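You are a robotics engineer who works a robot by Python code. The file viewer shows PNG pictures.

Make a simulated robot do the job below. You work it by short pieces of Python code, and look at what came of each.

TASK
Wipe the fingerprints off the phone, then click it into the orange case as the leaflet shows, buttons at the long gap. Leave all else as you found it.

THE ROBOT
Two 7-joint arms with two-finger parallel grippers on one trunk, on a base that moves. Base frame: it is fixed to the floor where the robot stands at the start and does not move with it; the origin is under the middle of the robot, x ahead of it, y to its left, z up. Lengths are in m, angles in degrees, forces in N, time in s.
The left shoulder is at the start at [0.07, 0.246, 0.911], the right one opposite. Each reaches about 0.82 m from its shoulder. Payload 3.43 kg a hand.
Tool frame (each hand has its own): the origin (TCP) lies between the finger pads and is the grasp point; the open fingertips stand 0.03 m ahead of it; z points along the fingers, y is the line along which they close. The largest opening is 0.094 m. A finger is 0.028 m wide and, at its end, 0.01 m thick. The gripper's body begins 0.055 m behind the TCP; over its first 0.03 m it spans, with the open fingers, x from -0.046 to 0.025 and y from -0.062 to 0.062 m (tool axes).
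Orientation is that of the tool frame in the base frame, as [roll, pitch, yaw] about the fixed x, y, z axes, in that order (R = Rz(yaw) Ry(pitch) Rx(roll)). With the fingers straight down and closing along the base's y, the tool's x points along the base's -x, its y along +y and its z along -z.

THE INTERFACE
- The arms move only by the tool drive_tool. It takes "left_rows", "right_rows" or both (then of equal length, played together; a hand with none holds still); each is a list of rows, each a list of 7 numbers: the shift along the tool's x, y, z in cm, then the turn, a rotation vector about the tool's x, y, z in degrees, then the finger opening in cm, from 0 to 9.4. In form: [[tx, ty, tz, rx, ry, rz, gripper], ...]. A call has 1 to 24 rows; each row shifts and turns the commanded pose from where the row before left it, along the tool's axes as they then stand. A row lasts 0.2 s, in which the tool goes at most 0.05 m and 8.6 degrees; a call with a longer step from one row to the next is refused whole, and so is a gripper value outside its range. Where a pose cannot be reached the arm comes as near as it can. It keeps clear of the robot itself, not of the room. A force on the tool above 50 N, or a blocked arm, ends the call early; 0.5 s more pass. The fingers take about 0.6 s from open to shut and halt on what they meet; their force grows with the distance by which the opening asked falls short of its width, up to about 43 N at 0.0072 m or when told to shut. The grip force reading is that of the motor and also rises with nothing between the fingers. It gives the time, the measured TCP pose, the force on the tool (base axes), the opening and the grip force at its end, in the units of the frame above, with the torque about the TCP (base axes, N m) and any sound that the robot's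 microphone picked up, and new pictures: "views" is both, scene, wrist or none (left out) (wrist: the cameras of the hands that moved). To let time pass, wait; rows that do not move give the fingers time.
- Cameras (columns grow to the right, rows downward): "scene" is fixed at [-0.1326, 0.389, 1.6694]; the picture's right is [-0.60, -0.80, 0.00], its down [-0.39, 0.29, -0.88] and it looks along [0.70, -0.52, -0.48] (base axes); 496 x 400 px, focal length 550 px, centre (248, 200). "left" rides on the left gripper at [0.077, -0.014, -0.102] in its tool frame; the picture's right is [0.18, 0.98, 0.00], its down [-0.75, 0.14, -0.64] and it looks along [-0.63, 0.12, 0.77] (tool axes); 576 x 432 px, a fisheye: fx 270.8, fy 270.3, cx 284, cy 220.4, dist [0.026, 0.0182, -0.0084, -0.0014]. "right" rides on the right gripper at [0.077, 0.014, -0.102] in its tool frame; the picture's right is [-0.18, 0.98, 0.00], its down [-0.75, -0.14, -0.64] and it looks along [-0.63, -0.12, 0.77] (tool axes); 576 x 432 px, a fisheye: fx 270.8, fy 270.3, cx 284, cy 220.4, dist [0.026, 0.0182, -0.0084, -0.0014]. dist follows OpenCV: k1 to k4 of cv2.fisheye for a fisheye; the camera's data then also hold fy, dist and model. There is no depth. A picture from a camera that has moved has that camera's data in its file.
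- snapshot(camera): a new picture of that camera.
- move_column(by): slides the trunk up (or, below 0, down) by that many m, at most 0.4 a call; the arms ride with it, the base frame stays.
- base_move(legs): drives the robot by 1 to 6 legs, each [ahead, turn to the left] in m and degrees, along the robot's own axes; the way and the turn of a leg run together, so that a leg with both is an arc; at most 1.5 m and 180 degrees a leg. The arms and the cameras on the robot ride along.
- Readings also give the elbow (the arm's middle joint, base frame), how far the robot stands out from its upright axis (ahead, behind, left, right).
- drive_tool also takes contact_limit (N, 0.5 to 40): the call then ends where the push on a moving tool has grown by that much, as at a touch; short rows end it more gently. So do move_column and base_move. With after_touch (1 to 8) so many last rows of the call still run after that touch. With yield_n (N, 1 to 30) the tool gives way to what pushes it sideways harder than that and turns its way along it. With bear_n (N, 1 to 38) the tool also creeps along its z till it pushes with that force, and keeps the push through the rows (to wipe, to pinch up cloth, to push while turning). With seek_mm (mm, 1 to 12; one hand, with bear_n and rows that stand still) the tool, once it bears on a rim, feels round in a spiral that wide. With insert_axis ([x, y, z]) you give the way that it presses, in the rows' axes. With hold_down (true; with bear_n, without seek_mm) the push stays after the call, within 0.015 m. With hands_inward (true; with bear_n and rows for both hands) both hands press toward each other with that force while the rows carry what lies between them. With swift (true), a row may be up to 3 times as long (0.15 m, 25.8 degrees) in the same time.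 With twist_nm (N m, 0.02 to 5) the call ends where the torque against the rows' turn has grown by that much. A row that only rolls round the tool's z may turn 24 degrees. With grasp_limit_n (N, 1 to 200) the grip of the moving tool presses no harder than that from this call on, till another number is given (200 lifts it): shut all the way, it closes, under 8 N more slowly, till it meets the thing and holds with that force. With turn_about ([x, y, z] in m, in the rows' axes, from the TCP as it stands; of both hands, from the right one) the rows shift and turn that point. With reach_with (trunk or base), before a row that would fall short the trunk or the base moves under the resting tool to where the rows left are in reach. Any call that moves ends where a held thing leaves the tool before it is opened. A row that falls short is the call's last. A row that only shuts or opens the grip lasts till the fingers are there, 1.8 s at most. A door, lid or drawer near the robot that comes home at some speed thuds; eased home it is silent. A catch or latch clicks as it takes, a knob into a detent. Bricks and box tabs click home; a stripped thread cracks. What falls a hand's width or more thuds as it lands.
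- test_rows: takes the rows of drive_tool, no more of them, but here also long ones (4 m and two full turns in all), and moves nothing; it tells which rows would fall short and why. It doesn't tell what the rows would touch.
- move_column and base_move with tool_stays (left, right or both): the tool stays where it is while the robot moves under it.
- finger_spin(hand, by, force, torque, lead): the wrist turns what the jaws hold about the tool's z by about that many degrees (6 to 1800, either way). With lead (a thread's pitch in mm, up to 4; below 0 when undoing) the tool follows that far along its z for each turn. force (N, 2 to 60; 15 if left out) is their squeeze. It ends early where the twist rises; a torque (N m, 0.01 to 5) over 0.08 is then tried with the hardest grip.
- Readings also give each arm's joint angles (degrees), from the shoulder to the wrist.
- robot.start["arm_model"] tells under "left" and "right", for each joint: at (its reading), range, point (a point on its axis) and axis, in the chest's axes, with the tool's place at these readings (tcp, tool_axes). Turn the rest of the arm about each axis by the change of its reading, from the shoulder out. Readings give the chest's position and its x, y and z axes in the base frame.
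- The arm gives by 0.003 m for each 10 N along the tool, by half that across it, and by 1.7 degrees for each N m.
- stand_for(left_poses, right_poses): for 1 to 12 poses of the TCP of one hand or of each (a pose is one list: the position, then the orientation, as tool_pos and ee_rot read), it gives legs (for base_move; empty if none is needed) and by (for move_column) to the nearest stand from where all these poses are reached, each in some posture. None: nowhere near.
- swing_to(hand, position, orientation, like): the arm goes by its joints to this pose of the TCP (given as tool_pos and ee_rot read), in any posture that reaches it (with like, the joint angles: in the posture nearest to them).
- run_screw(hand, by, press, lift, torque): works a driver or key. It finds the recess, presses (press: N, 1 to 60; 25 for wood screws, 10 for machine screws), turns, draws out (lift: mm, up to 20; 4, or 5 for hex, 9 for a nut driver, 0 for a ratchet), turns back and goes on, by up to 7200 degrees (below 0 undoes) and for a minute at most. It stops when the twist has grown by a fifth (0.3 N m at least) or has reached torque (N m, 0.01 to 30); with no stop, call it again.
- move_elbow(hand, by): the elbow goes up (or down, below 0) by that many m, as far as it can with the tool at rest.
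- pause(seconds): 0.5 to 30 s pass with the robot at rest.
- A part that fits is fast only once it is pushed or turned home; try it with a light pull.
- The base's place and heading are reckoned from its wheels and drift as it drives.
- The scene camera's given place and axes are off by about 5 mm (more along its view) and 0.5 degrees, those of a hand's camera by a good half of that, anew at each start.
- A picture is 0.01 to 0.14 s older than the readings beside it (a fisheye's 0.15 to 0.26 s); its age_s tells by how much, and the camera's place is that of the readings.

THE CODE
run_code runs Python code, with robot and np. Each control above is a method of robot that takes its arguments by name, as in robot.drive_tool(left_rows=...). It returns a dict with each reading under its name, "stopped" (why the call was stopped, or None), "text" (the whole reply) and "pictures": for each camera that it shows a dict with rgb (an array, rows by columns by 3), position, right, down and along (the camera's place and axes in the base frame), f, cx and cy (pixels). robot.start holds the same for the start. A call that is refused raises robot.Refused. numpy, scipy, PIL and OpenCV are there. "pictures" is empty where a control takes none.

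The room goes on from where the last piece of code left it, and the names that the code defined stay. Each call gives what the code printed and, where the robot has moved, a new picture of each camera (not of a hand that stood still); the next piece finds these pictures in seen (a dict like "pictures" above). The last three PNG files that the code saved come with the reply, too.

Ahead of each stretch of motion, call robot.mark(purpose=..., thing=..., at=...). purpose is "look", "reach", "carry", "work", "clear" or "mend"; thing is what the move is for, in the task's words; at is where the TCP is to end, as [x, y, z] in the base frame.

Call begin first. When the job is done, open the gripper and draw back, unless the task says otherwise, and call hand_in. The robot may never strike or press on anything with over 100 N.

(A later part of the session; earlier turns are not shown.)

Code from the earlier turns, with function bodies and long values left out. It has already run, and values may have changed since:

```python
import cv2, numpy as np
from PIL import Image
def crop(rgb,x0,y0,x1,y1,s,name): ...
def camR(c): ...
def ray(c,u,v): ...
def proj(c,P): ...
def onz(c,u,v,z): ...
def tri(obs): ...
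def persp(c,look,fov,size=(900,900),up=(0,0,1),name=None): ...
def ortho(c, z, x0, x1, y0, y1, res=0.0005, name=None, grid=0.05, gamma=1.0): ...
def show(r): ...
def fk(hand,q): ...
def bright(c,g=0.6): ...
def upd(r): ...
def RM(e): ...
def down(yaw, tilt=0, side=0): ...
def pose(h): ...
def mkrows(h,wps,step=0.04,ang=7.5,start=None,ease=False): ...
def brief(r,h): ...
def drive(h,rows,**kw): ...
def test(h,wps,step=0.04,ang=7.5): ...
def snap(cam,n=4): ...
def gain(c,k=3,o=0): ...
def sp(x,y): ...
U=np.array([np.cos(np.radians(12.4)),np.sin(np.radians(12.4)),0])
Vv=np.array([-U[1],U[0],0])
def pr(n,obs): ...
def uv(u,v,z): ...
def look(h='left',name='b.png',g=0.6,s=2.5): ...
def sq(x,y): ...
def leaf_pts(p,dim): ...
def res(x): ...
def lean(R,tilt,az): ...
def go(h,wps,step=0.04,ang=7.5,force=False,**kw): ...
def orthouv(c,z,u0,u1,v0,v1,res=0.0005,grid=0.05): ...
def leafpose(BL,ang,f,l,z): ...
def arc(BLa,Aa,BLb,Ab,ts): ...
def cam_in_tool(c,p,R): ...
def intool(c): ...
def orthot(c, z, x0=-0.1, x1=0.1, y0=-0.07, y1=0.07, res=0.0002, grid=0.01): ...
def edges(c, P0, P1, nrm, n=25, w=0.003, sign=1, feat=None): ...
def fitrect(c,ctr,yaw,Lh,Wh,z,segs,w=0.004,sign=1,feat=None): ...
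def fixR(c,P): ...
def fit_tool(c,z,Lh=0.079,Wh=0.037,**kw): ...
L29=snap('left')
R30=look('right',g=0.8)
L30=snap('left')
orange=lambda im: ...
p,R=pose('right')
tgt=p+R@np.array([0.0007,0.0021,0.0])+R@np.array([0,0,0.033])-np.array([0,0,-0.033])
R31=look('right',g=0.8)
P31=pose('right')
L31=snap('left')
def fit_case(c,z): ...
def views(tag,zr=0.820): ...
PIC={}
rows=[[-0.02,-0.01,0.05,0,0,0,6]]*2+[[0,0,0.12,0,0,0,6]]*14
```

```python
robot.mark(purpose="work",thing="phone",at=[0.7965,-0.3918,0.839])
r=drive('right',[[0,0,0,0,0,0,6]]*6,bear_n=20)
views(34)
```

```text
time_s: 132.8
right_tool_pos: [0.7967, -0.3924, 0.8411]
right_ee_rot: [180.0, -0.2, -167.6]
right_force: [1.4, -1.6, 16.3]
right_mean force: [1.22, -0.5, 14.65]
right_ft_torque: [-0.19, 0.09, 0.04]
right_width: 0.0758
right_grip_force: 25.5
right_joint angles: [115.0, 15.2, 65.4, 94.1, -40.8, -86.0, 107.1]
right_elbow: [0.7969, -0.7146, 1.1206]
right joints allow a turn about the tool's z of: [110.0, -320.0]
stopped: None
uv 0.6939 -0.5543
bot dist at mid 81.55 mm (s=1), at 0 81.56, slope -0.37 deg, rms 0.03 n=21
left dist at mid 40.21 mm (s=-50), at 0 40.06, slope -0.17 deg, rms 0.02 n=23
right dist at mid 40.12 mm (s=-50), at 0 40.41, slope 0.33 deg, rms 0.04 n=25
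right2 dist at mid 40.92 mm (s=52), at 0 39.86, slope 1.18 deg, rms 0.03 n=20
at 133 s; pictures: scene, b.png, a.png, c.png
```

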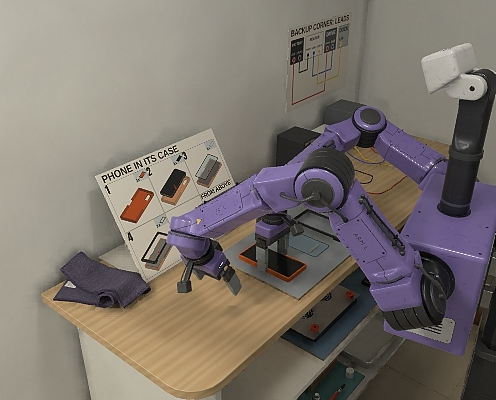

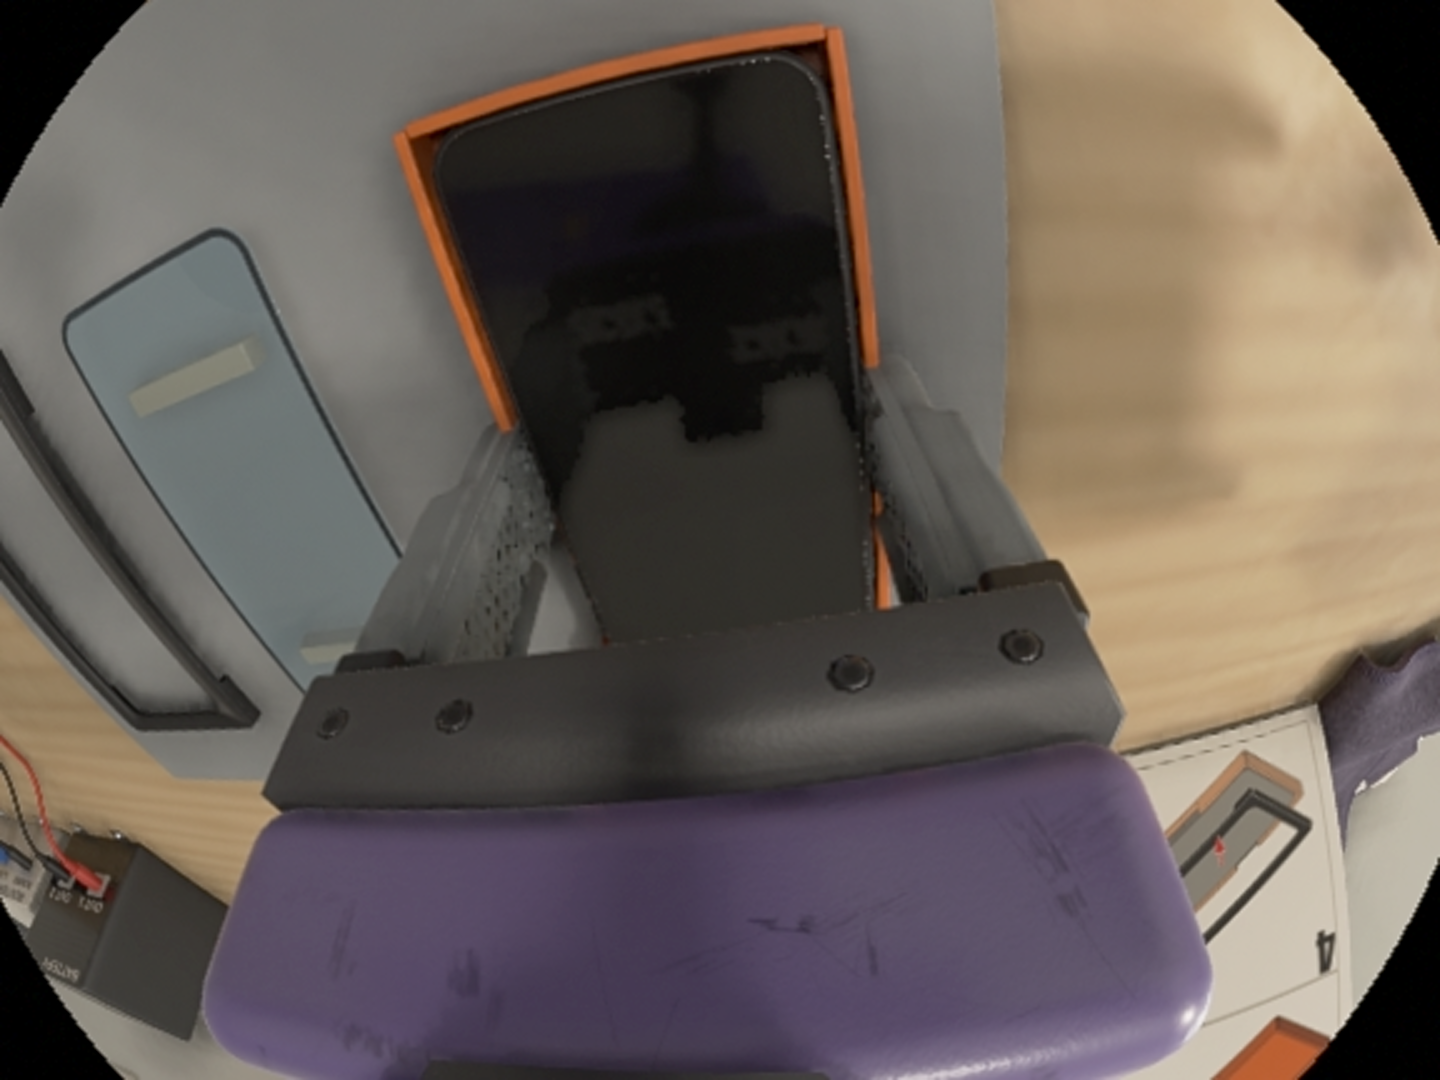

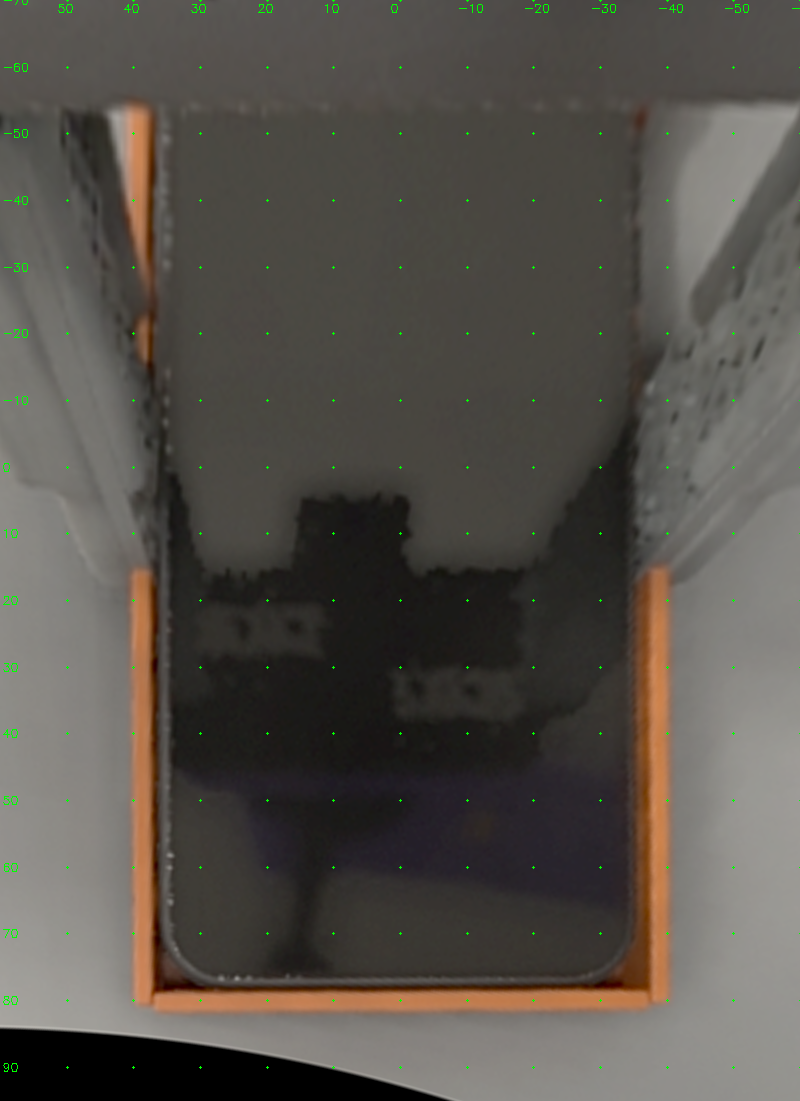

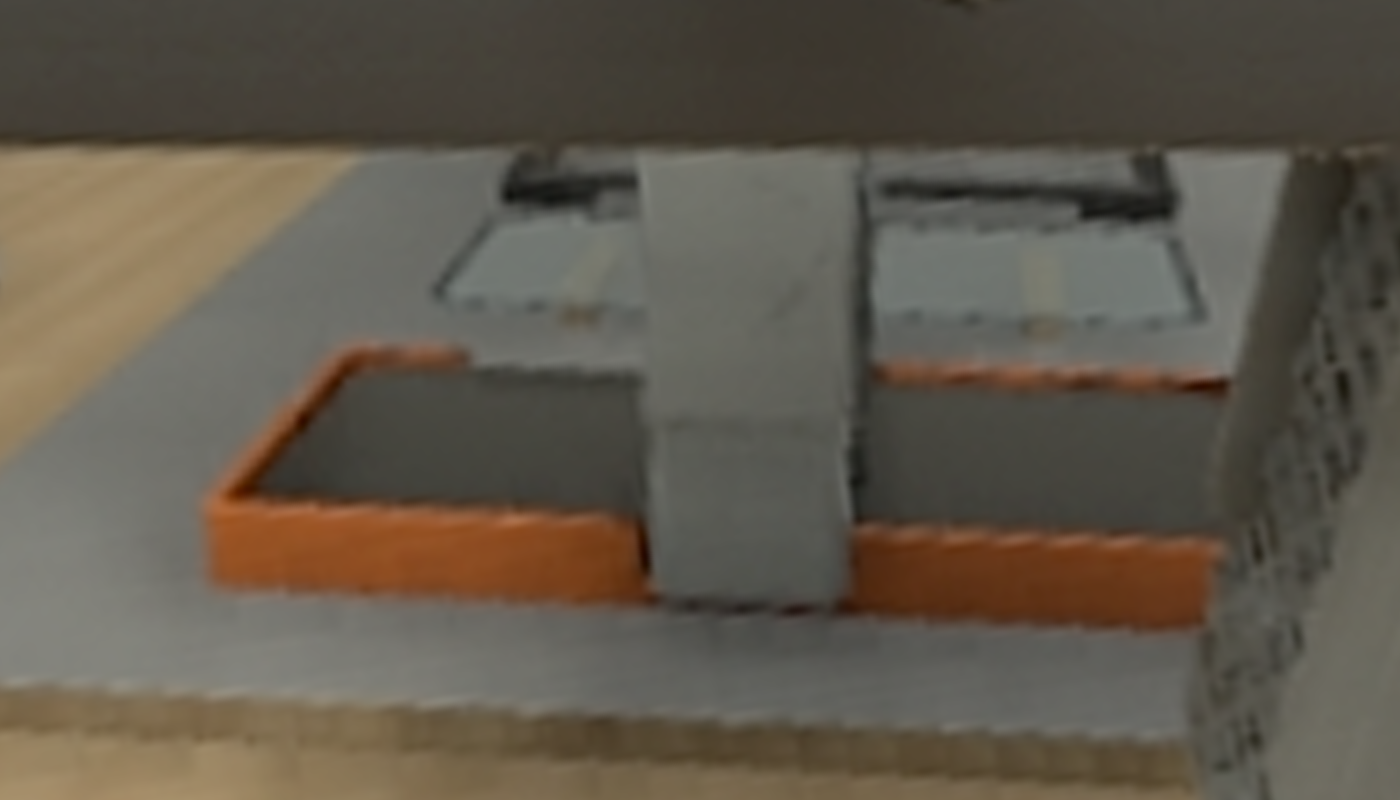

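```python
def sideview(c,v,u0=0.60,u1=0.79,z0=0.795,z1=0.855,res=0.000125):
    Ug,Z=np.meshgrid(np.arange(u1,u0,-res),np.arange(z1,z0,-res))
    P=Ug[...,None]*U+v*Vv+Z[...,None]*np.array([0,0,1.])
    m=proj(c,P).astype(np.float32)
    im=cv2.remap(c['rgb'],m[...,0],m[...,1],cv2.INTER_CUBIC)
    for z in np.arange(0.8,z1,0.005):
        rr=int(round((z1-z)/res));cv2.putText(im,'%.3f'%z,(2,rr+4),0,0.4,(0,255,0),1)
        for u in np.arange(0.61,u1-0.005,0.01): cv2.drawMarker(im,(int(round((u1-u)/res)),rr),(0,255,0),cv2.MARKER_CROSS,3,1)
    return im
def samecam(c,ref):
    d=dict(ref);d['rgb']=c['rgb'];d['rgbf']=c['rgbf'];return d
print(L29['position']@U,L29['position']@Vv,L29['position'][2])
Image.fromarray(np.vstack([sideview(bright(samecam(c,L29),0.7),-0.513) for c in (L29,PIC[34][2])])).save('a.png')
Image.fromarray(np.vstack([sideview(bright(samecam(c,L29),0.7),-0.592) for c in (L29,PIC[34][2])])).save('b.png')
Image.fromarray(np.vstack([sideview(bright(samecam(c,L29),0.7),-0.518) for c in (L30,L31)])).save('c.png')
```

```text
0.6678986585137727 -0.21739271366700133 0.9444
at 133 s; pictures: a.png, b.png, c.png
```

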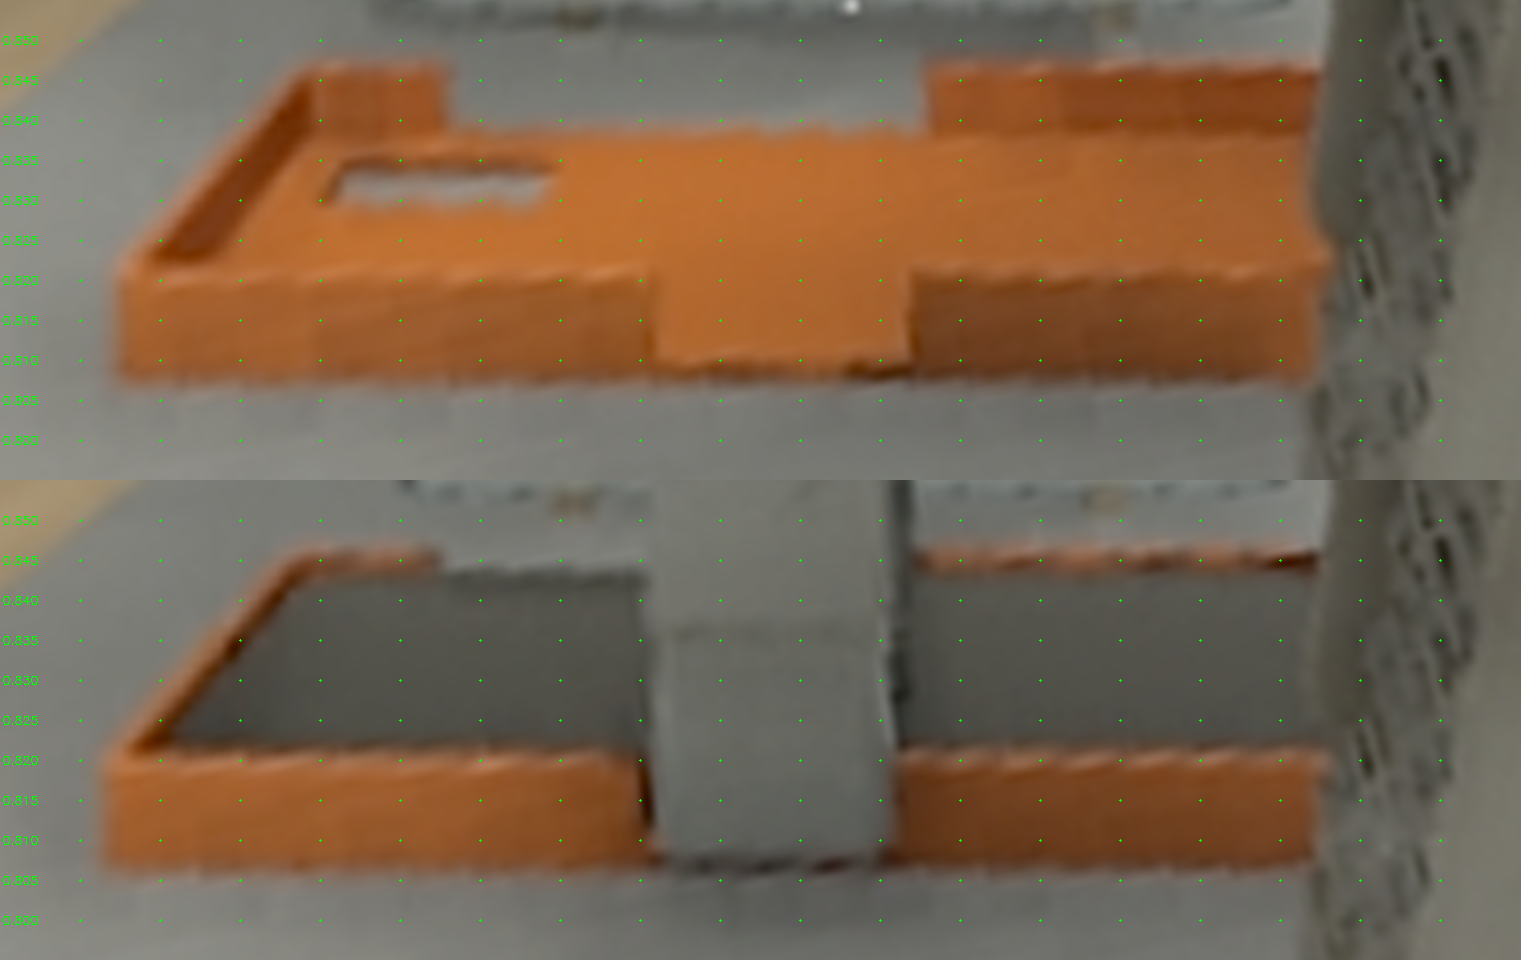

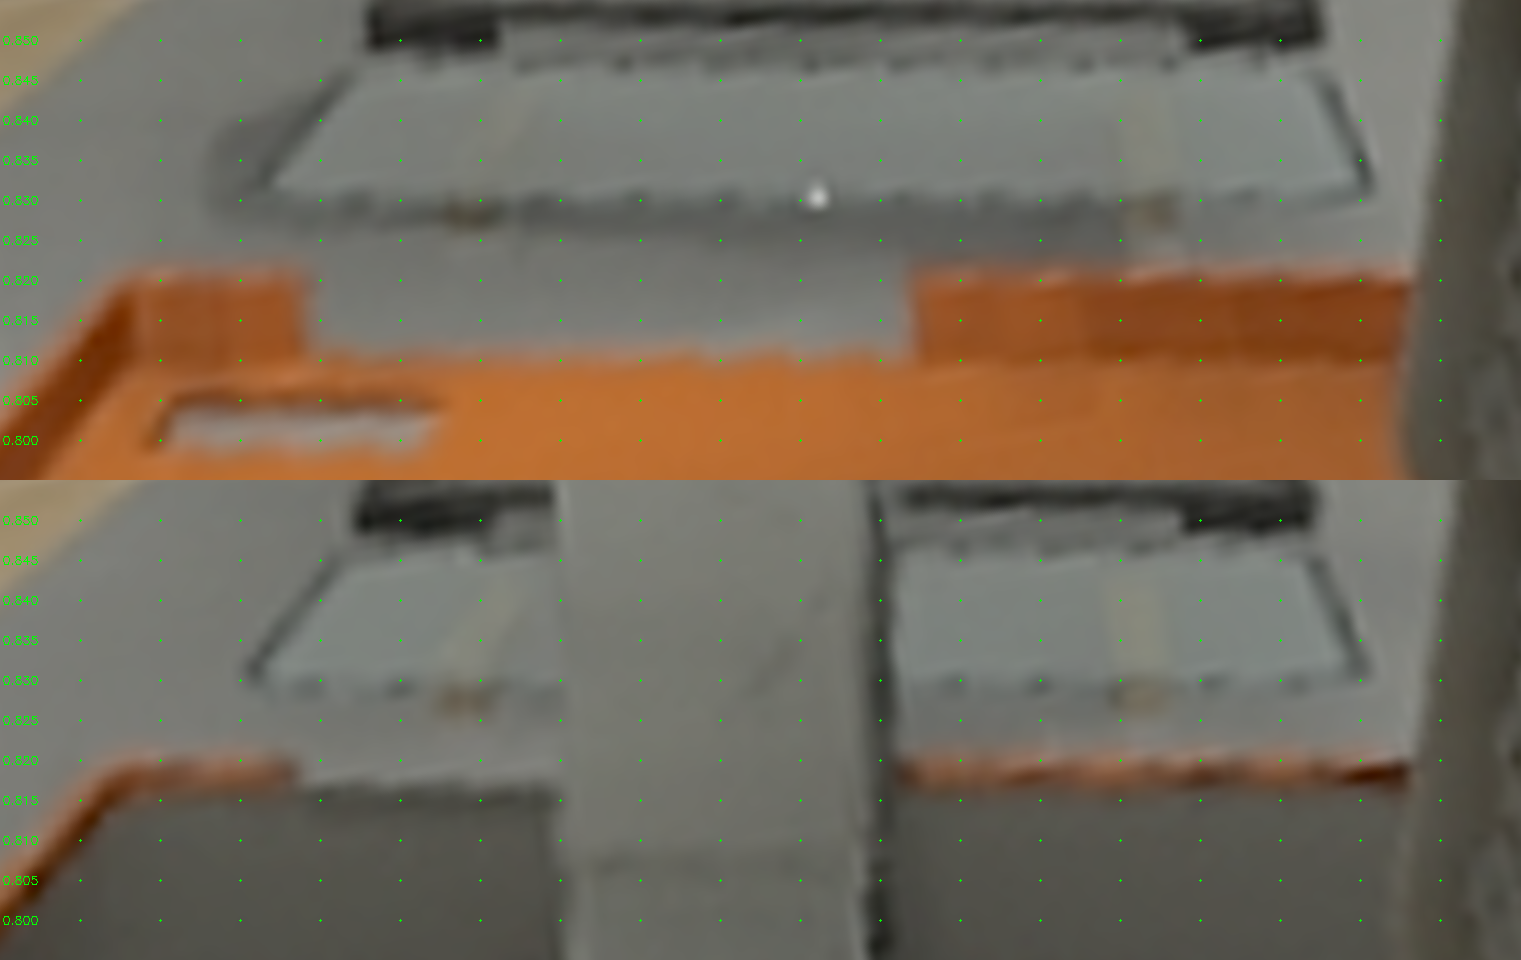

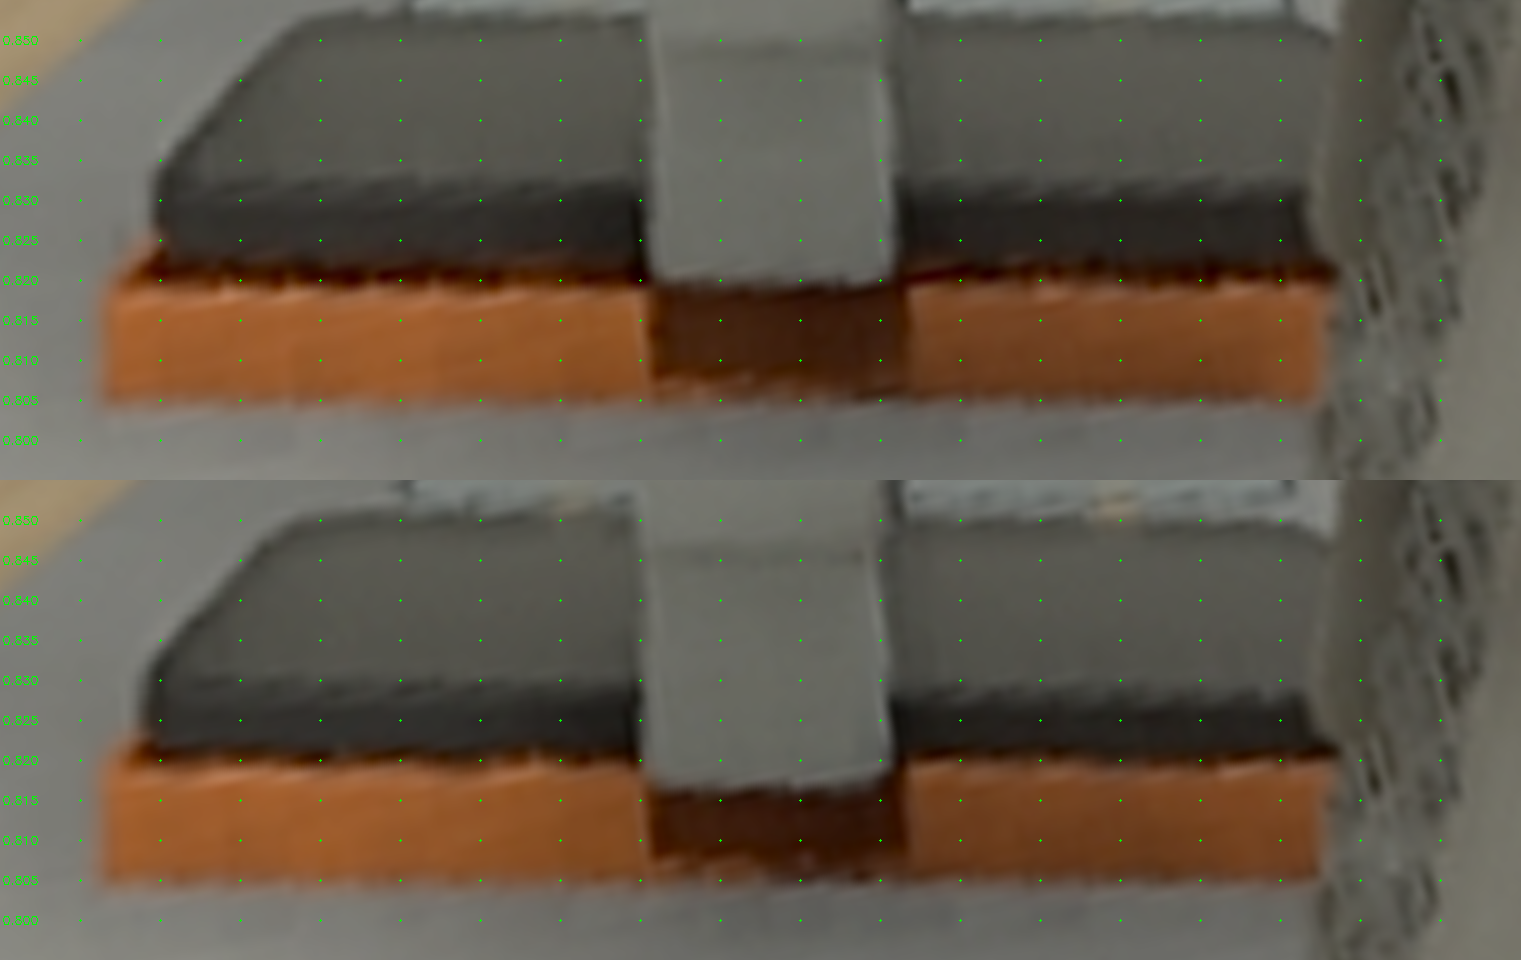

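```python
robot.mark(purpose="work",thing="phone",at=[0.7965,-0.3918,0.841])
r=drive('right',[[0,0,0,0,0,0,6]]*5,bear_n=32)
PIC[35]=(snap('right'),pose('right'),snap('left'))
r=drive('right',[[0,0,-0.3,0,0,0,6]]*3+[[0,0,-0.1,0,0,0,6]]*2+[[0,0,0,0,0,0,6]]*2)
views(36)
Image.fromarray(np.vstack([sideview(bright(samecam(c,L29),0.7),-0.513) for c in (PIC[35][2],PIC[36][2])])).save('c.png')
```

```text
time_s: 133.9
right_tool_pos: [0.7962, -0.3922, 0.8407]
right_ee_rot: [179.8, 0.5, -167.6]
right_force: [2.0, -0.2, 29.1]
right_mean force: [1.24, -1.86, 26.42]
right_ft_torque: [-0.2, -0.2, 0.01]
right_width: 0.0758
right_grip_force: 25.6
right_joint angles: [115.2, 15.1, 65.2, 94.4, -41.6, -85.3, 107.4]
right_elbow: [0.7959, -0.7137, 1.1232]
right joints allow a turn about the tool's z of: [100.0, -320.0]
stopped: None
time_s: 135.4
right_tool_pos: [0.7964, -0.3919, 0.841]
right_ee_rot: [179.9, 0.4, -167.5]
right_force: [-0.7, -1.4, 5.6]
right_mean force: [-0.98, -1.27, 5.44]
right_ft_torque: [0.04, -0.3, -0.03]
right_width: 0.0758
right_grip_force: 25.5
right_joint angles: [115.9, 15.0, 64.8, 94.7, -41.1, -85.0, 107.2]
right_elbow: [0.795, -0.7137, 1.1261]
right joints allow a turn about the tool's z of: [110.0, -320.0]
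stopped: None
uv 0.6937 -0.5538
bot dist at mid 81.62 mm (s=1), at 0 81.63, slope -0.36 deg, rms 0.03 n=24
left dist at mid 40.82 mm (s=-50), at 0 40.40, slope -0.49 deg, rms 0.02 n=23
right dist at mid 39.94 mm (s=-50), at 0 40.11, slope 0.19 deg, rms 0.03 n=24
right2 dist at mid 40.33 mm (s=52), at 0 39.01, slope 1.46 deg, rms 0.07 n=20
at 135 s; pictures: scene, b.png, a.png, c.png
```

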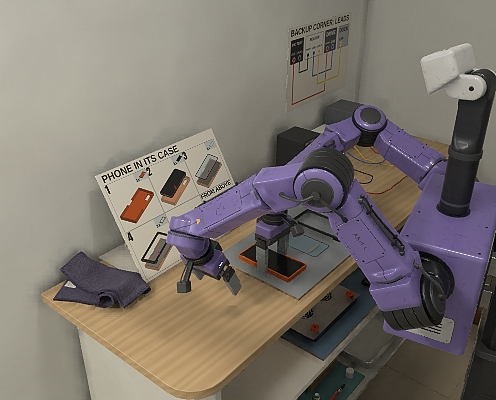

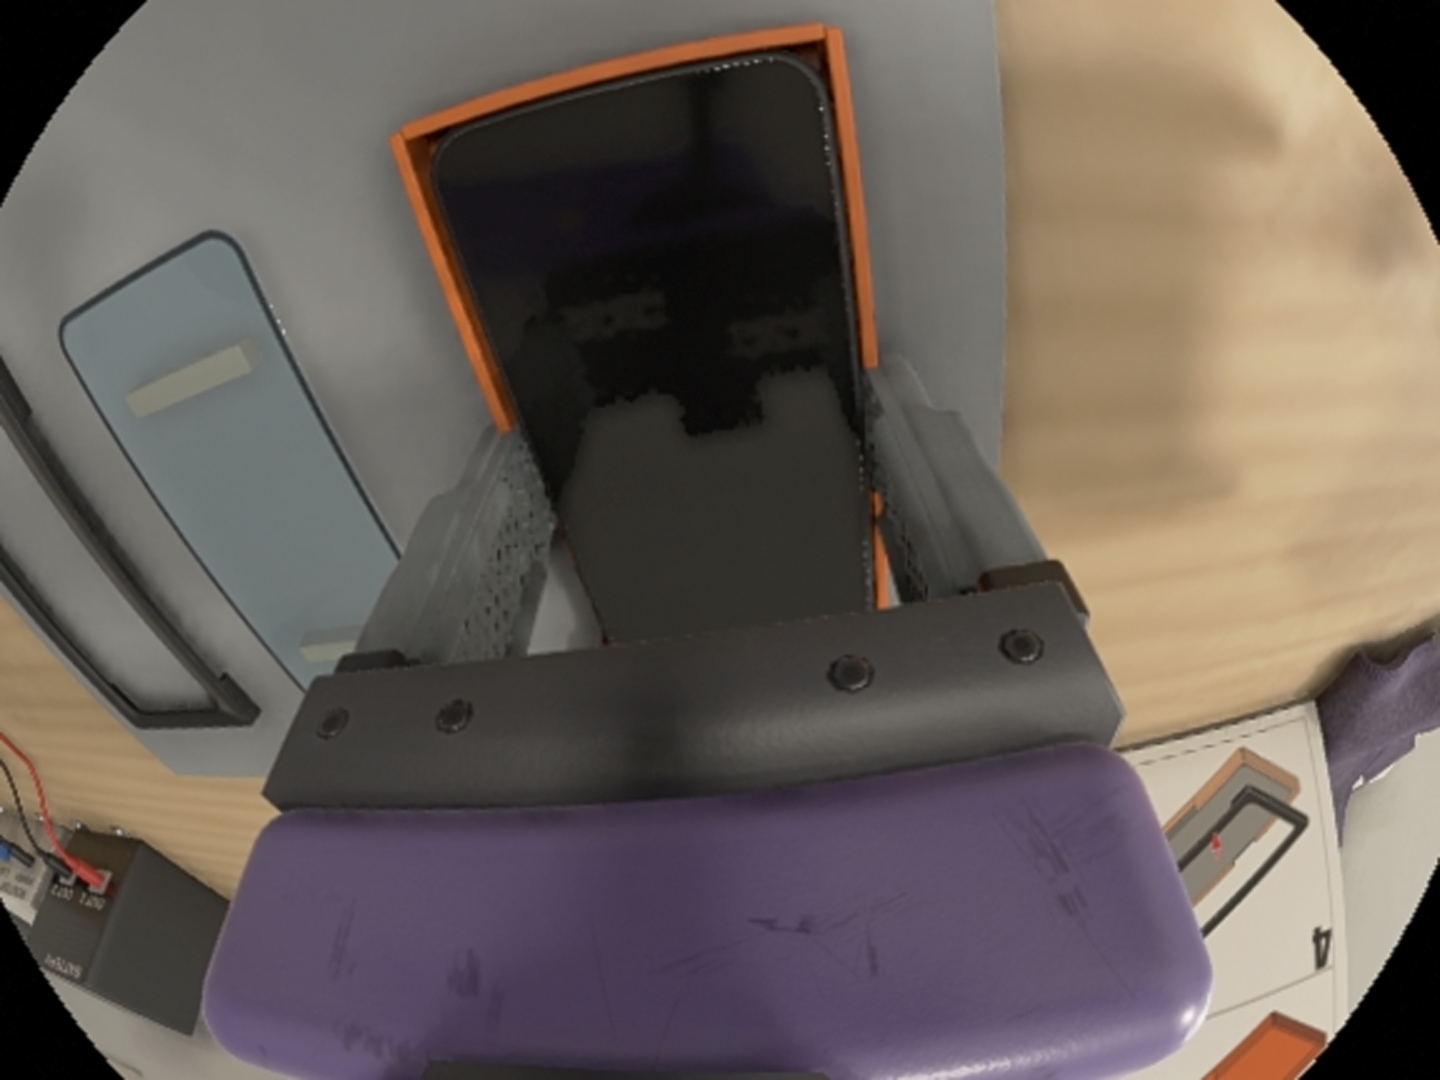

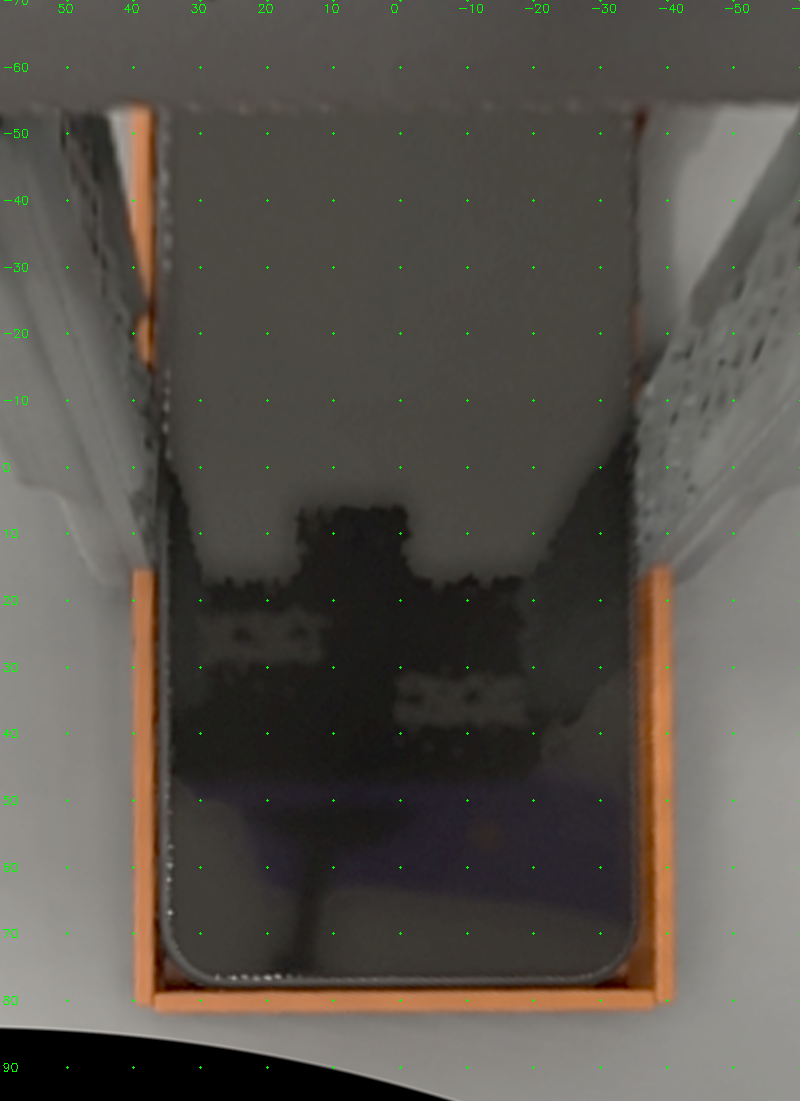

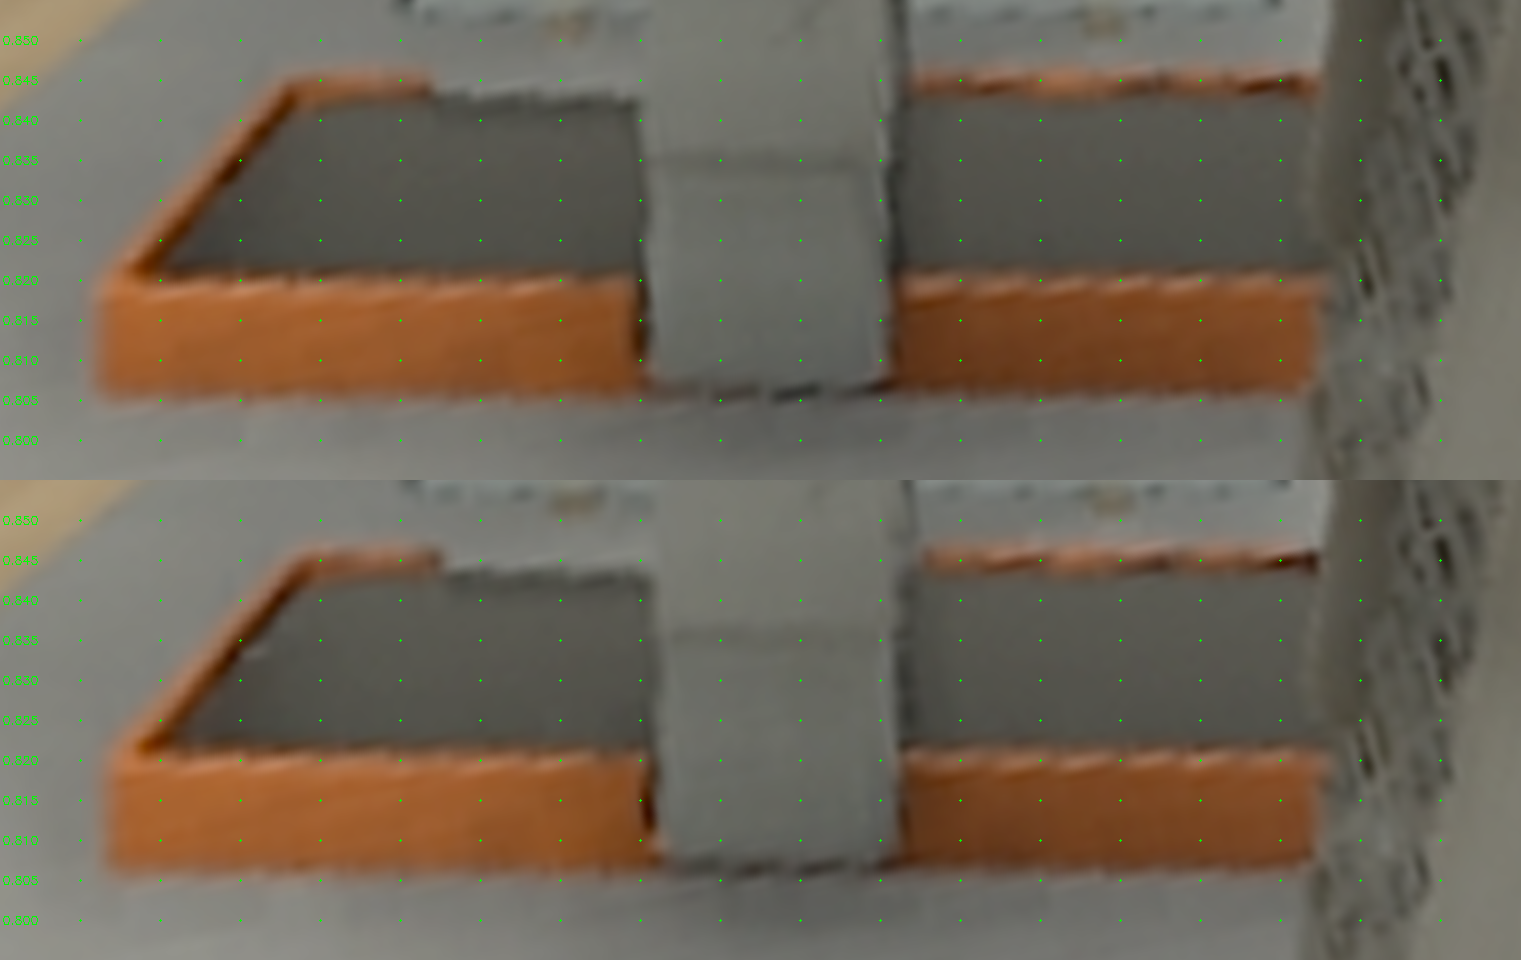

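```python
robot.mark(purpose="clear",thing="phone",at=[0.7965,-0.3918,0.865])
r=drive('right',[[0,0,-0.1,0,0,0,8.0],[0,0,-0.1,0,0,0,8.8],[0,0,0,0,0,0,8.8]])
GL=uv(0.695,-0.680,0)
robot.mark(purpose="reach",thing="glass",at=[float(GL[0]),float(GL[1]),0.843])
p,R=pose('right')
r=go('right',[(p+0.0006*U+[0,0,0.018],None,8.8,0.006),(uv(0.695,-0.58,0.876),down(12.6)),(uv(0.695,-0.68,0.878),None)],step=0.03)
R37=look('right',g=0.8);P37=pose('right');L37=snap('left')
Image.fromarray(orthouv(bright(fixR(R37,P37),0.8),0.817,0.60,0.80,-0.87,-0.49,res=0.00027,grid=0.01)).save('a.png')
Image.fromarray(np.vstack([sideview(bright(samecam(L37,L29),0.7),v) for v in (-0.513,-0.643)])).save('c.png')
```

```text
time_s: 136.2
right_tool_pos: [0.7969, -0.3916, 0.8396]
right_ee_rot: [180.0, -0.2, -167.7]
right_force: [0.6, -0.1, -0.7]
right_ft_torque: [-0.01, 0.04, 0.03]
right_width: 0.0877
right_grip_force: 0.0
right_joint angles: [115.5, 15.0, 64.7, 94.3, -40.7, -85.0, 106.7]
right_elbow: [0.7954, -0.7148, 1.1246]
right joints allow a turn about the tool's z of: [110.0, -320.0]
stopped: None
time_s: 138.8
right_tool_pos: [0.825, -0.5164, 0.8783]
right_ee_rot: [179.8, -0.1, -167.0]
right_force: [0.3, 0.0, -0.1]
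right_ft_torque: [-0.02, 0.0, -0.01]
right_width: 0.0877
right_grip_force: 0.0
right_joint angles: [124.3, 39.8, 62.1, 113.0, -40.3, -91.2, 102.9]
right_elbow: [0.7917, -0.8441, 1.1321]
right joints allow a turn about the tool's z of: [140.0, -320.0]
stopped: None
at 139 s; pictures: scene, right, b.png, a.png, c.png
```

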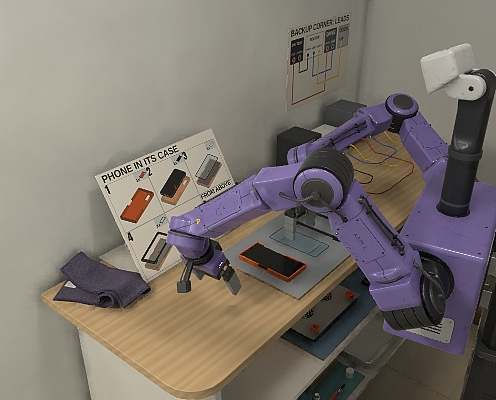

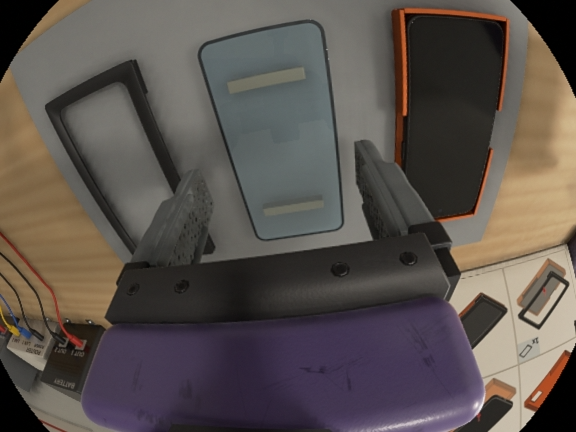

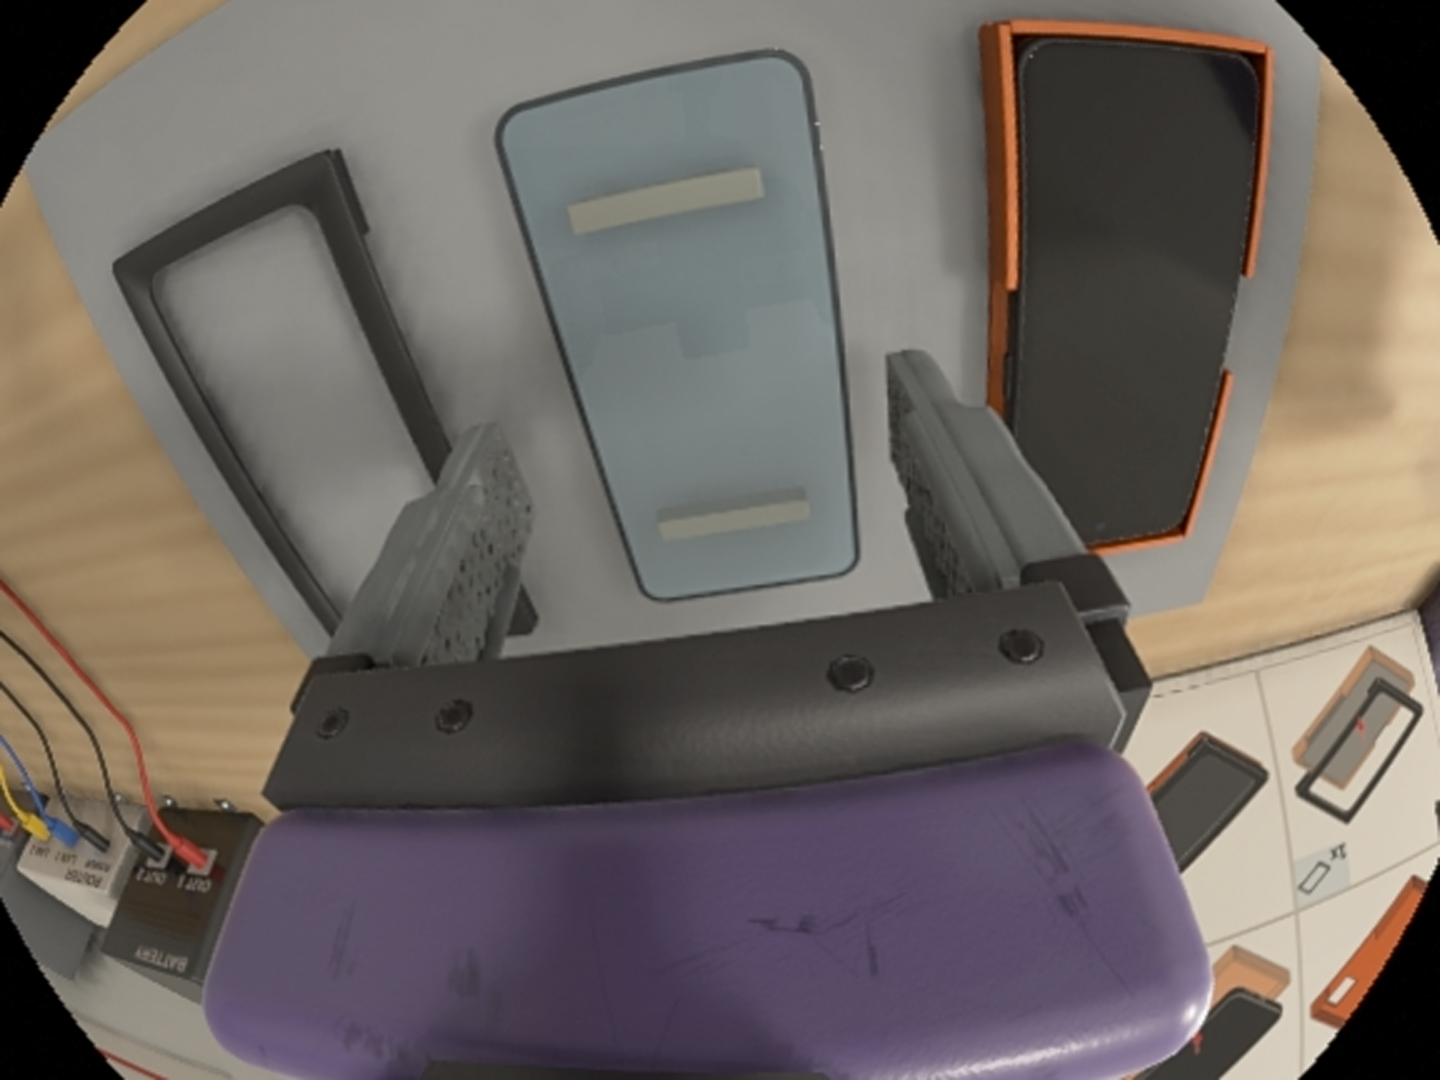

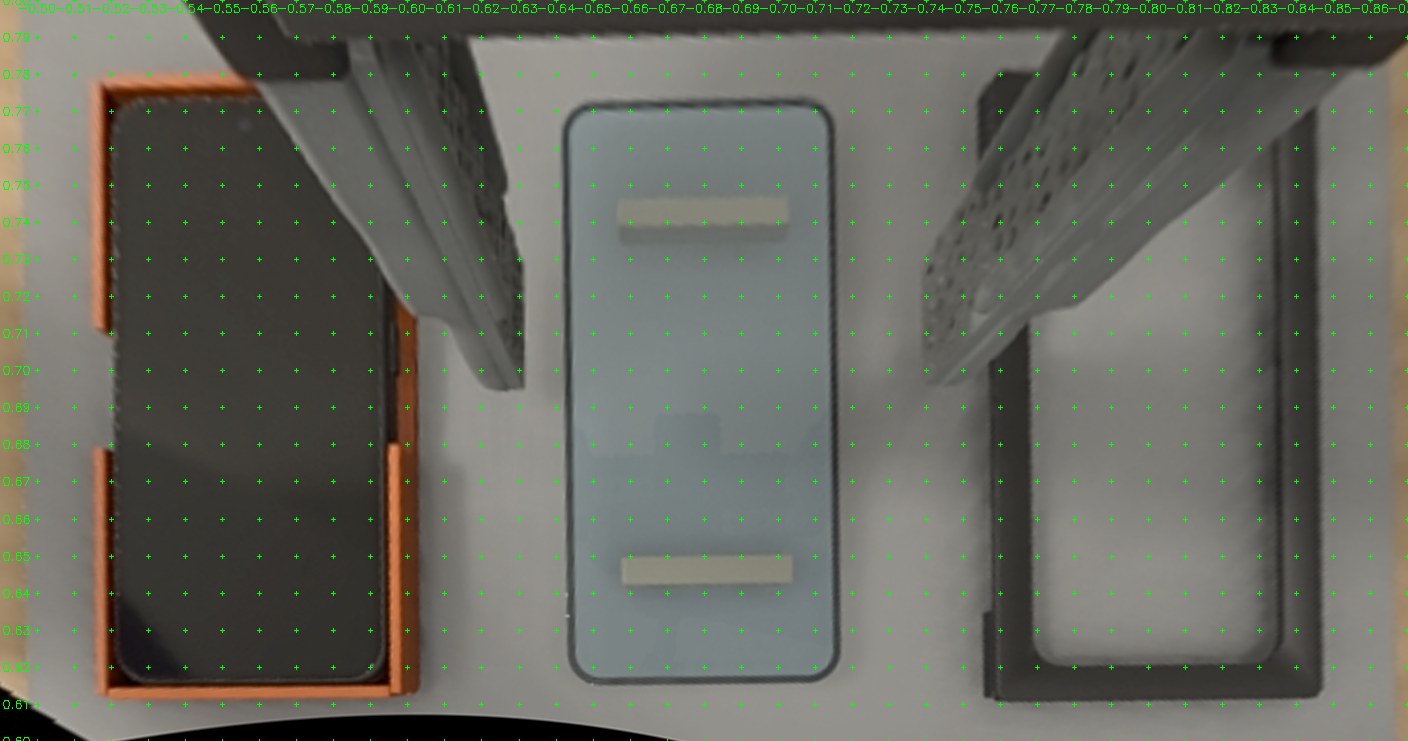

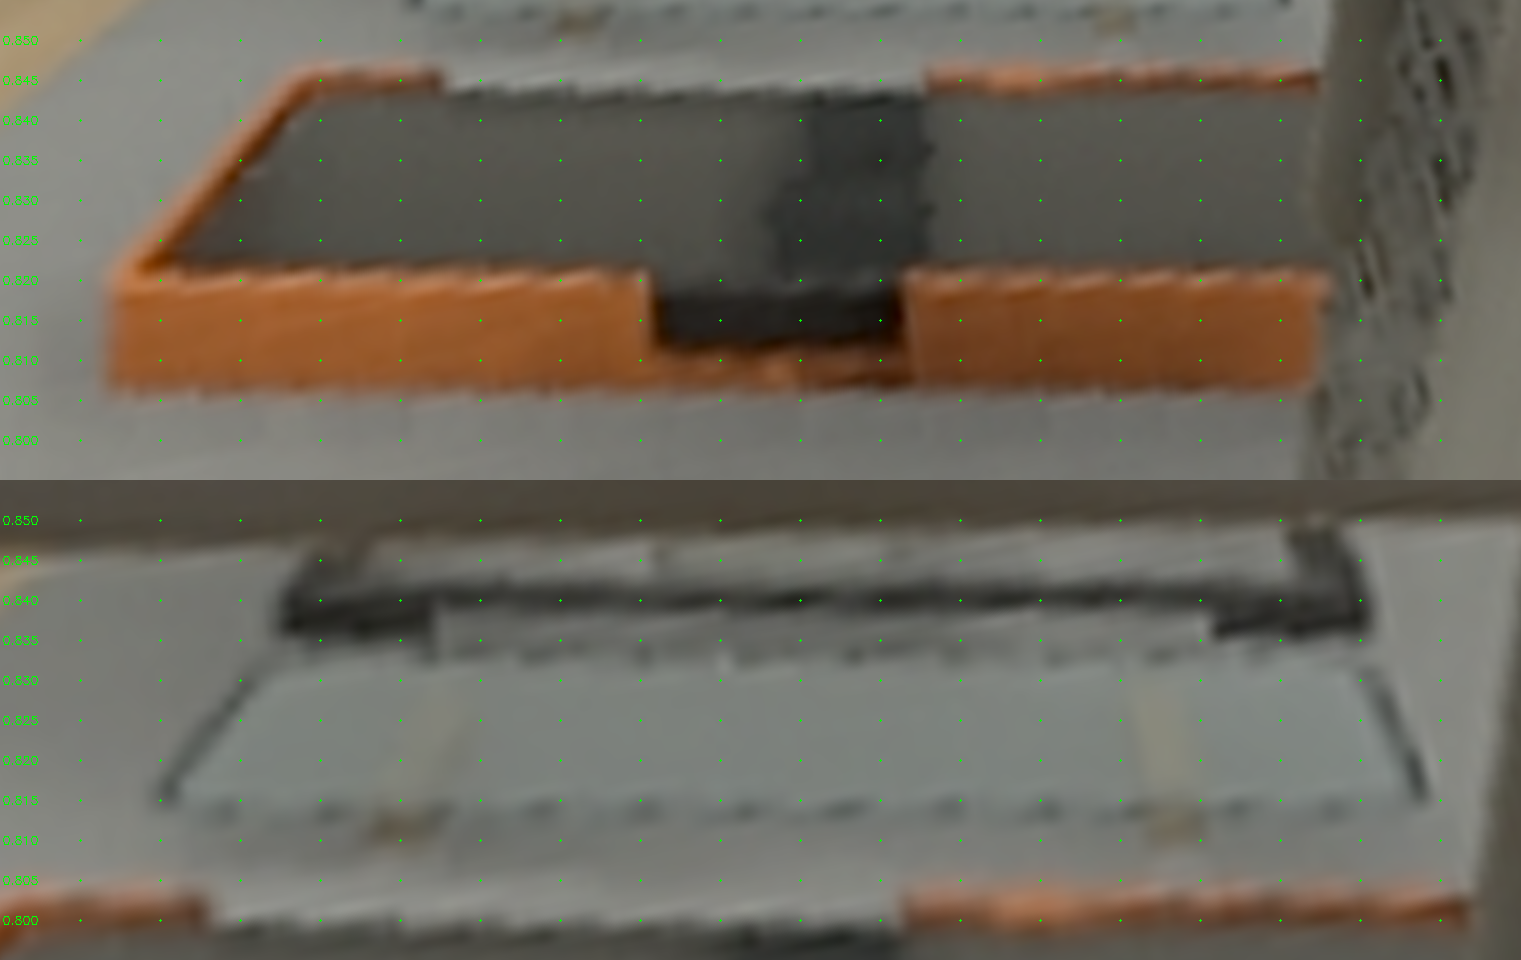

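```python
def fit_glass_t(c,z): 
    return fitrect(intool(c),(0,0),180,0.079,0.037,z,dict(bot=(-.022,.022),left=(-.065,-.02),right=(-.065,-.02),left2=(0.022,0.052),right2=(.022,.052)),w=0.004)
fitrect(fixR(R37,P37),uv(0.6948,-0.6795,0),13.0,0.079,0.037,0.816,dict(top=(-.022,.022),bot=(-.022,.022),left=(-.06,.06),right=(-.06,.06)),w=0.004)
r=go('right',[(uv(0.6948,-0.6795,0.85),down(13.0),8.6,0.012),(uv(0.6948,-0.6795,0.8418),None,8.4,0.004)])
R38=look('right',g=0.8);P38=pose('right');L38=snap('left')
fit_glass_t(R38,0.026)
Image.fromarray(orthot(bright(R38),0.026,-0.07,0.095,-0.06,0.06,res=0.00015)).save('a.png')
Image.fromarray(np.vstack([sideview(bright(samecam(L38,L29),0.7),v) for v in (-0.643,)])).save('c.png')
```

```text
top dist at mid 79.34 mm (s=-0), at 0 79.34, slope -0.35 deg, rms 0.26 n=25
bot dist at mid 79.44 mm (s=-0), at 0 79.44, slope 0.09 deg, rms 0.04 n=25
left dist at mid 37.21 mm (s=-0), at 0 37.21, slope 0.02 deg, rms 0.15 n=25
right dist at mid 36.89 mm (s=0), at 0 36.89, slope -0.03 deg, rms 0.06 n=20
time_s: 140.4
right_tool_pos: [0.8249, -0.5146, 0.8421]
right_ee_rot: [-179.7, 0.0, -167.2]
right_force: [0.7, -0.1, 0.1]
right_ft_torque: [0.01, -0.03, 0.02]
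right_width: 0.0849
right_grip_force: 0.0
right_joint angles: [120.1, 38.9, 60.8, 113.4, -46.4, -87.3, 103.3]
right_elbow: [0.7978, -0.8386, 1.1223]
right joints allow a turn about the tool's z of: [140.0, -320.0]
stopped: None
bot dist at mid 80.17 mm (s=-0), at 0 80.17, slope -0.11 deg, rms 0.03 n=25
left dist at mid 34.29 mm (s=-43), at 0 34.32, slope 0.04 deg, rms 0.02 n=23
right dist at mid 38.49 mm (s=-42), at 0 38.54, slope 0.06 deg, rms 0.03 n=20
left2 dist at mid 34.25 mm (s=37), at 0 34.25, slope 0.01 deg, rms 0.08 n=25
right2 dist at mid 38.35 mm (s=37), at 0 38.45, slope -0.16 deg, rms 0.09 n=25
at 140 s; pictures: scene, right, b.png, a.png, c.png
```

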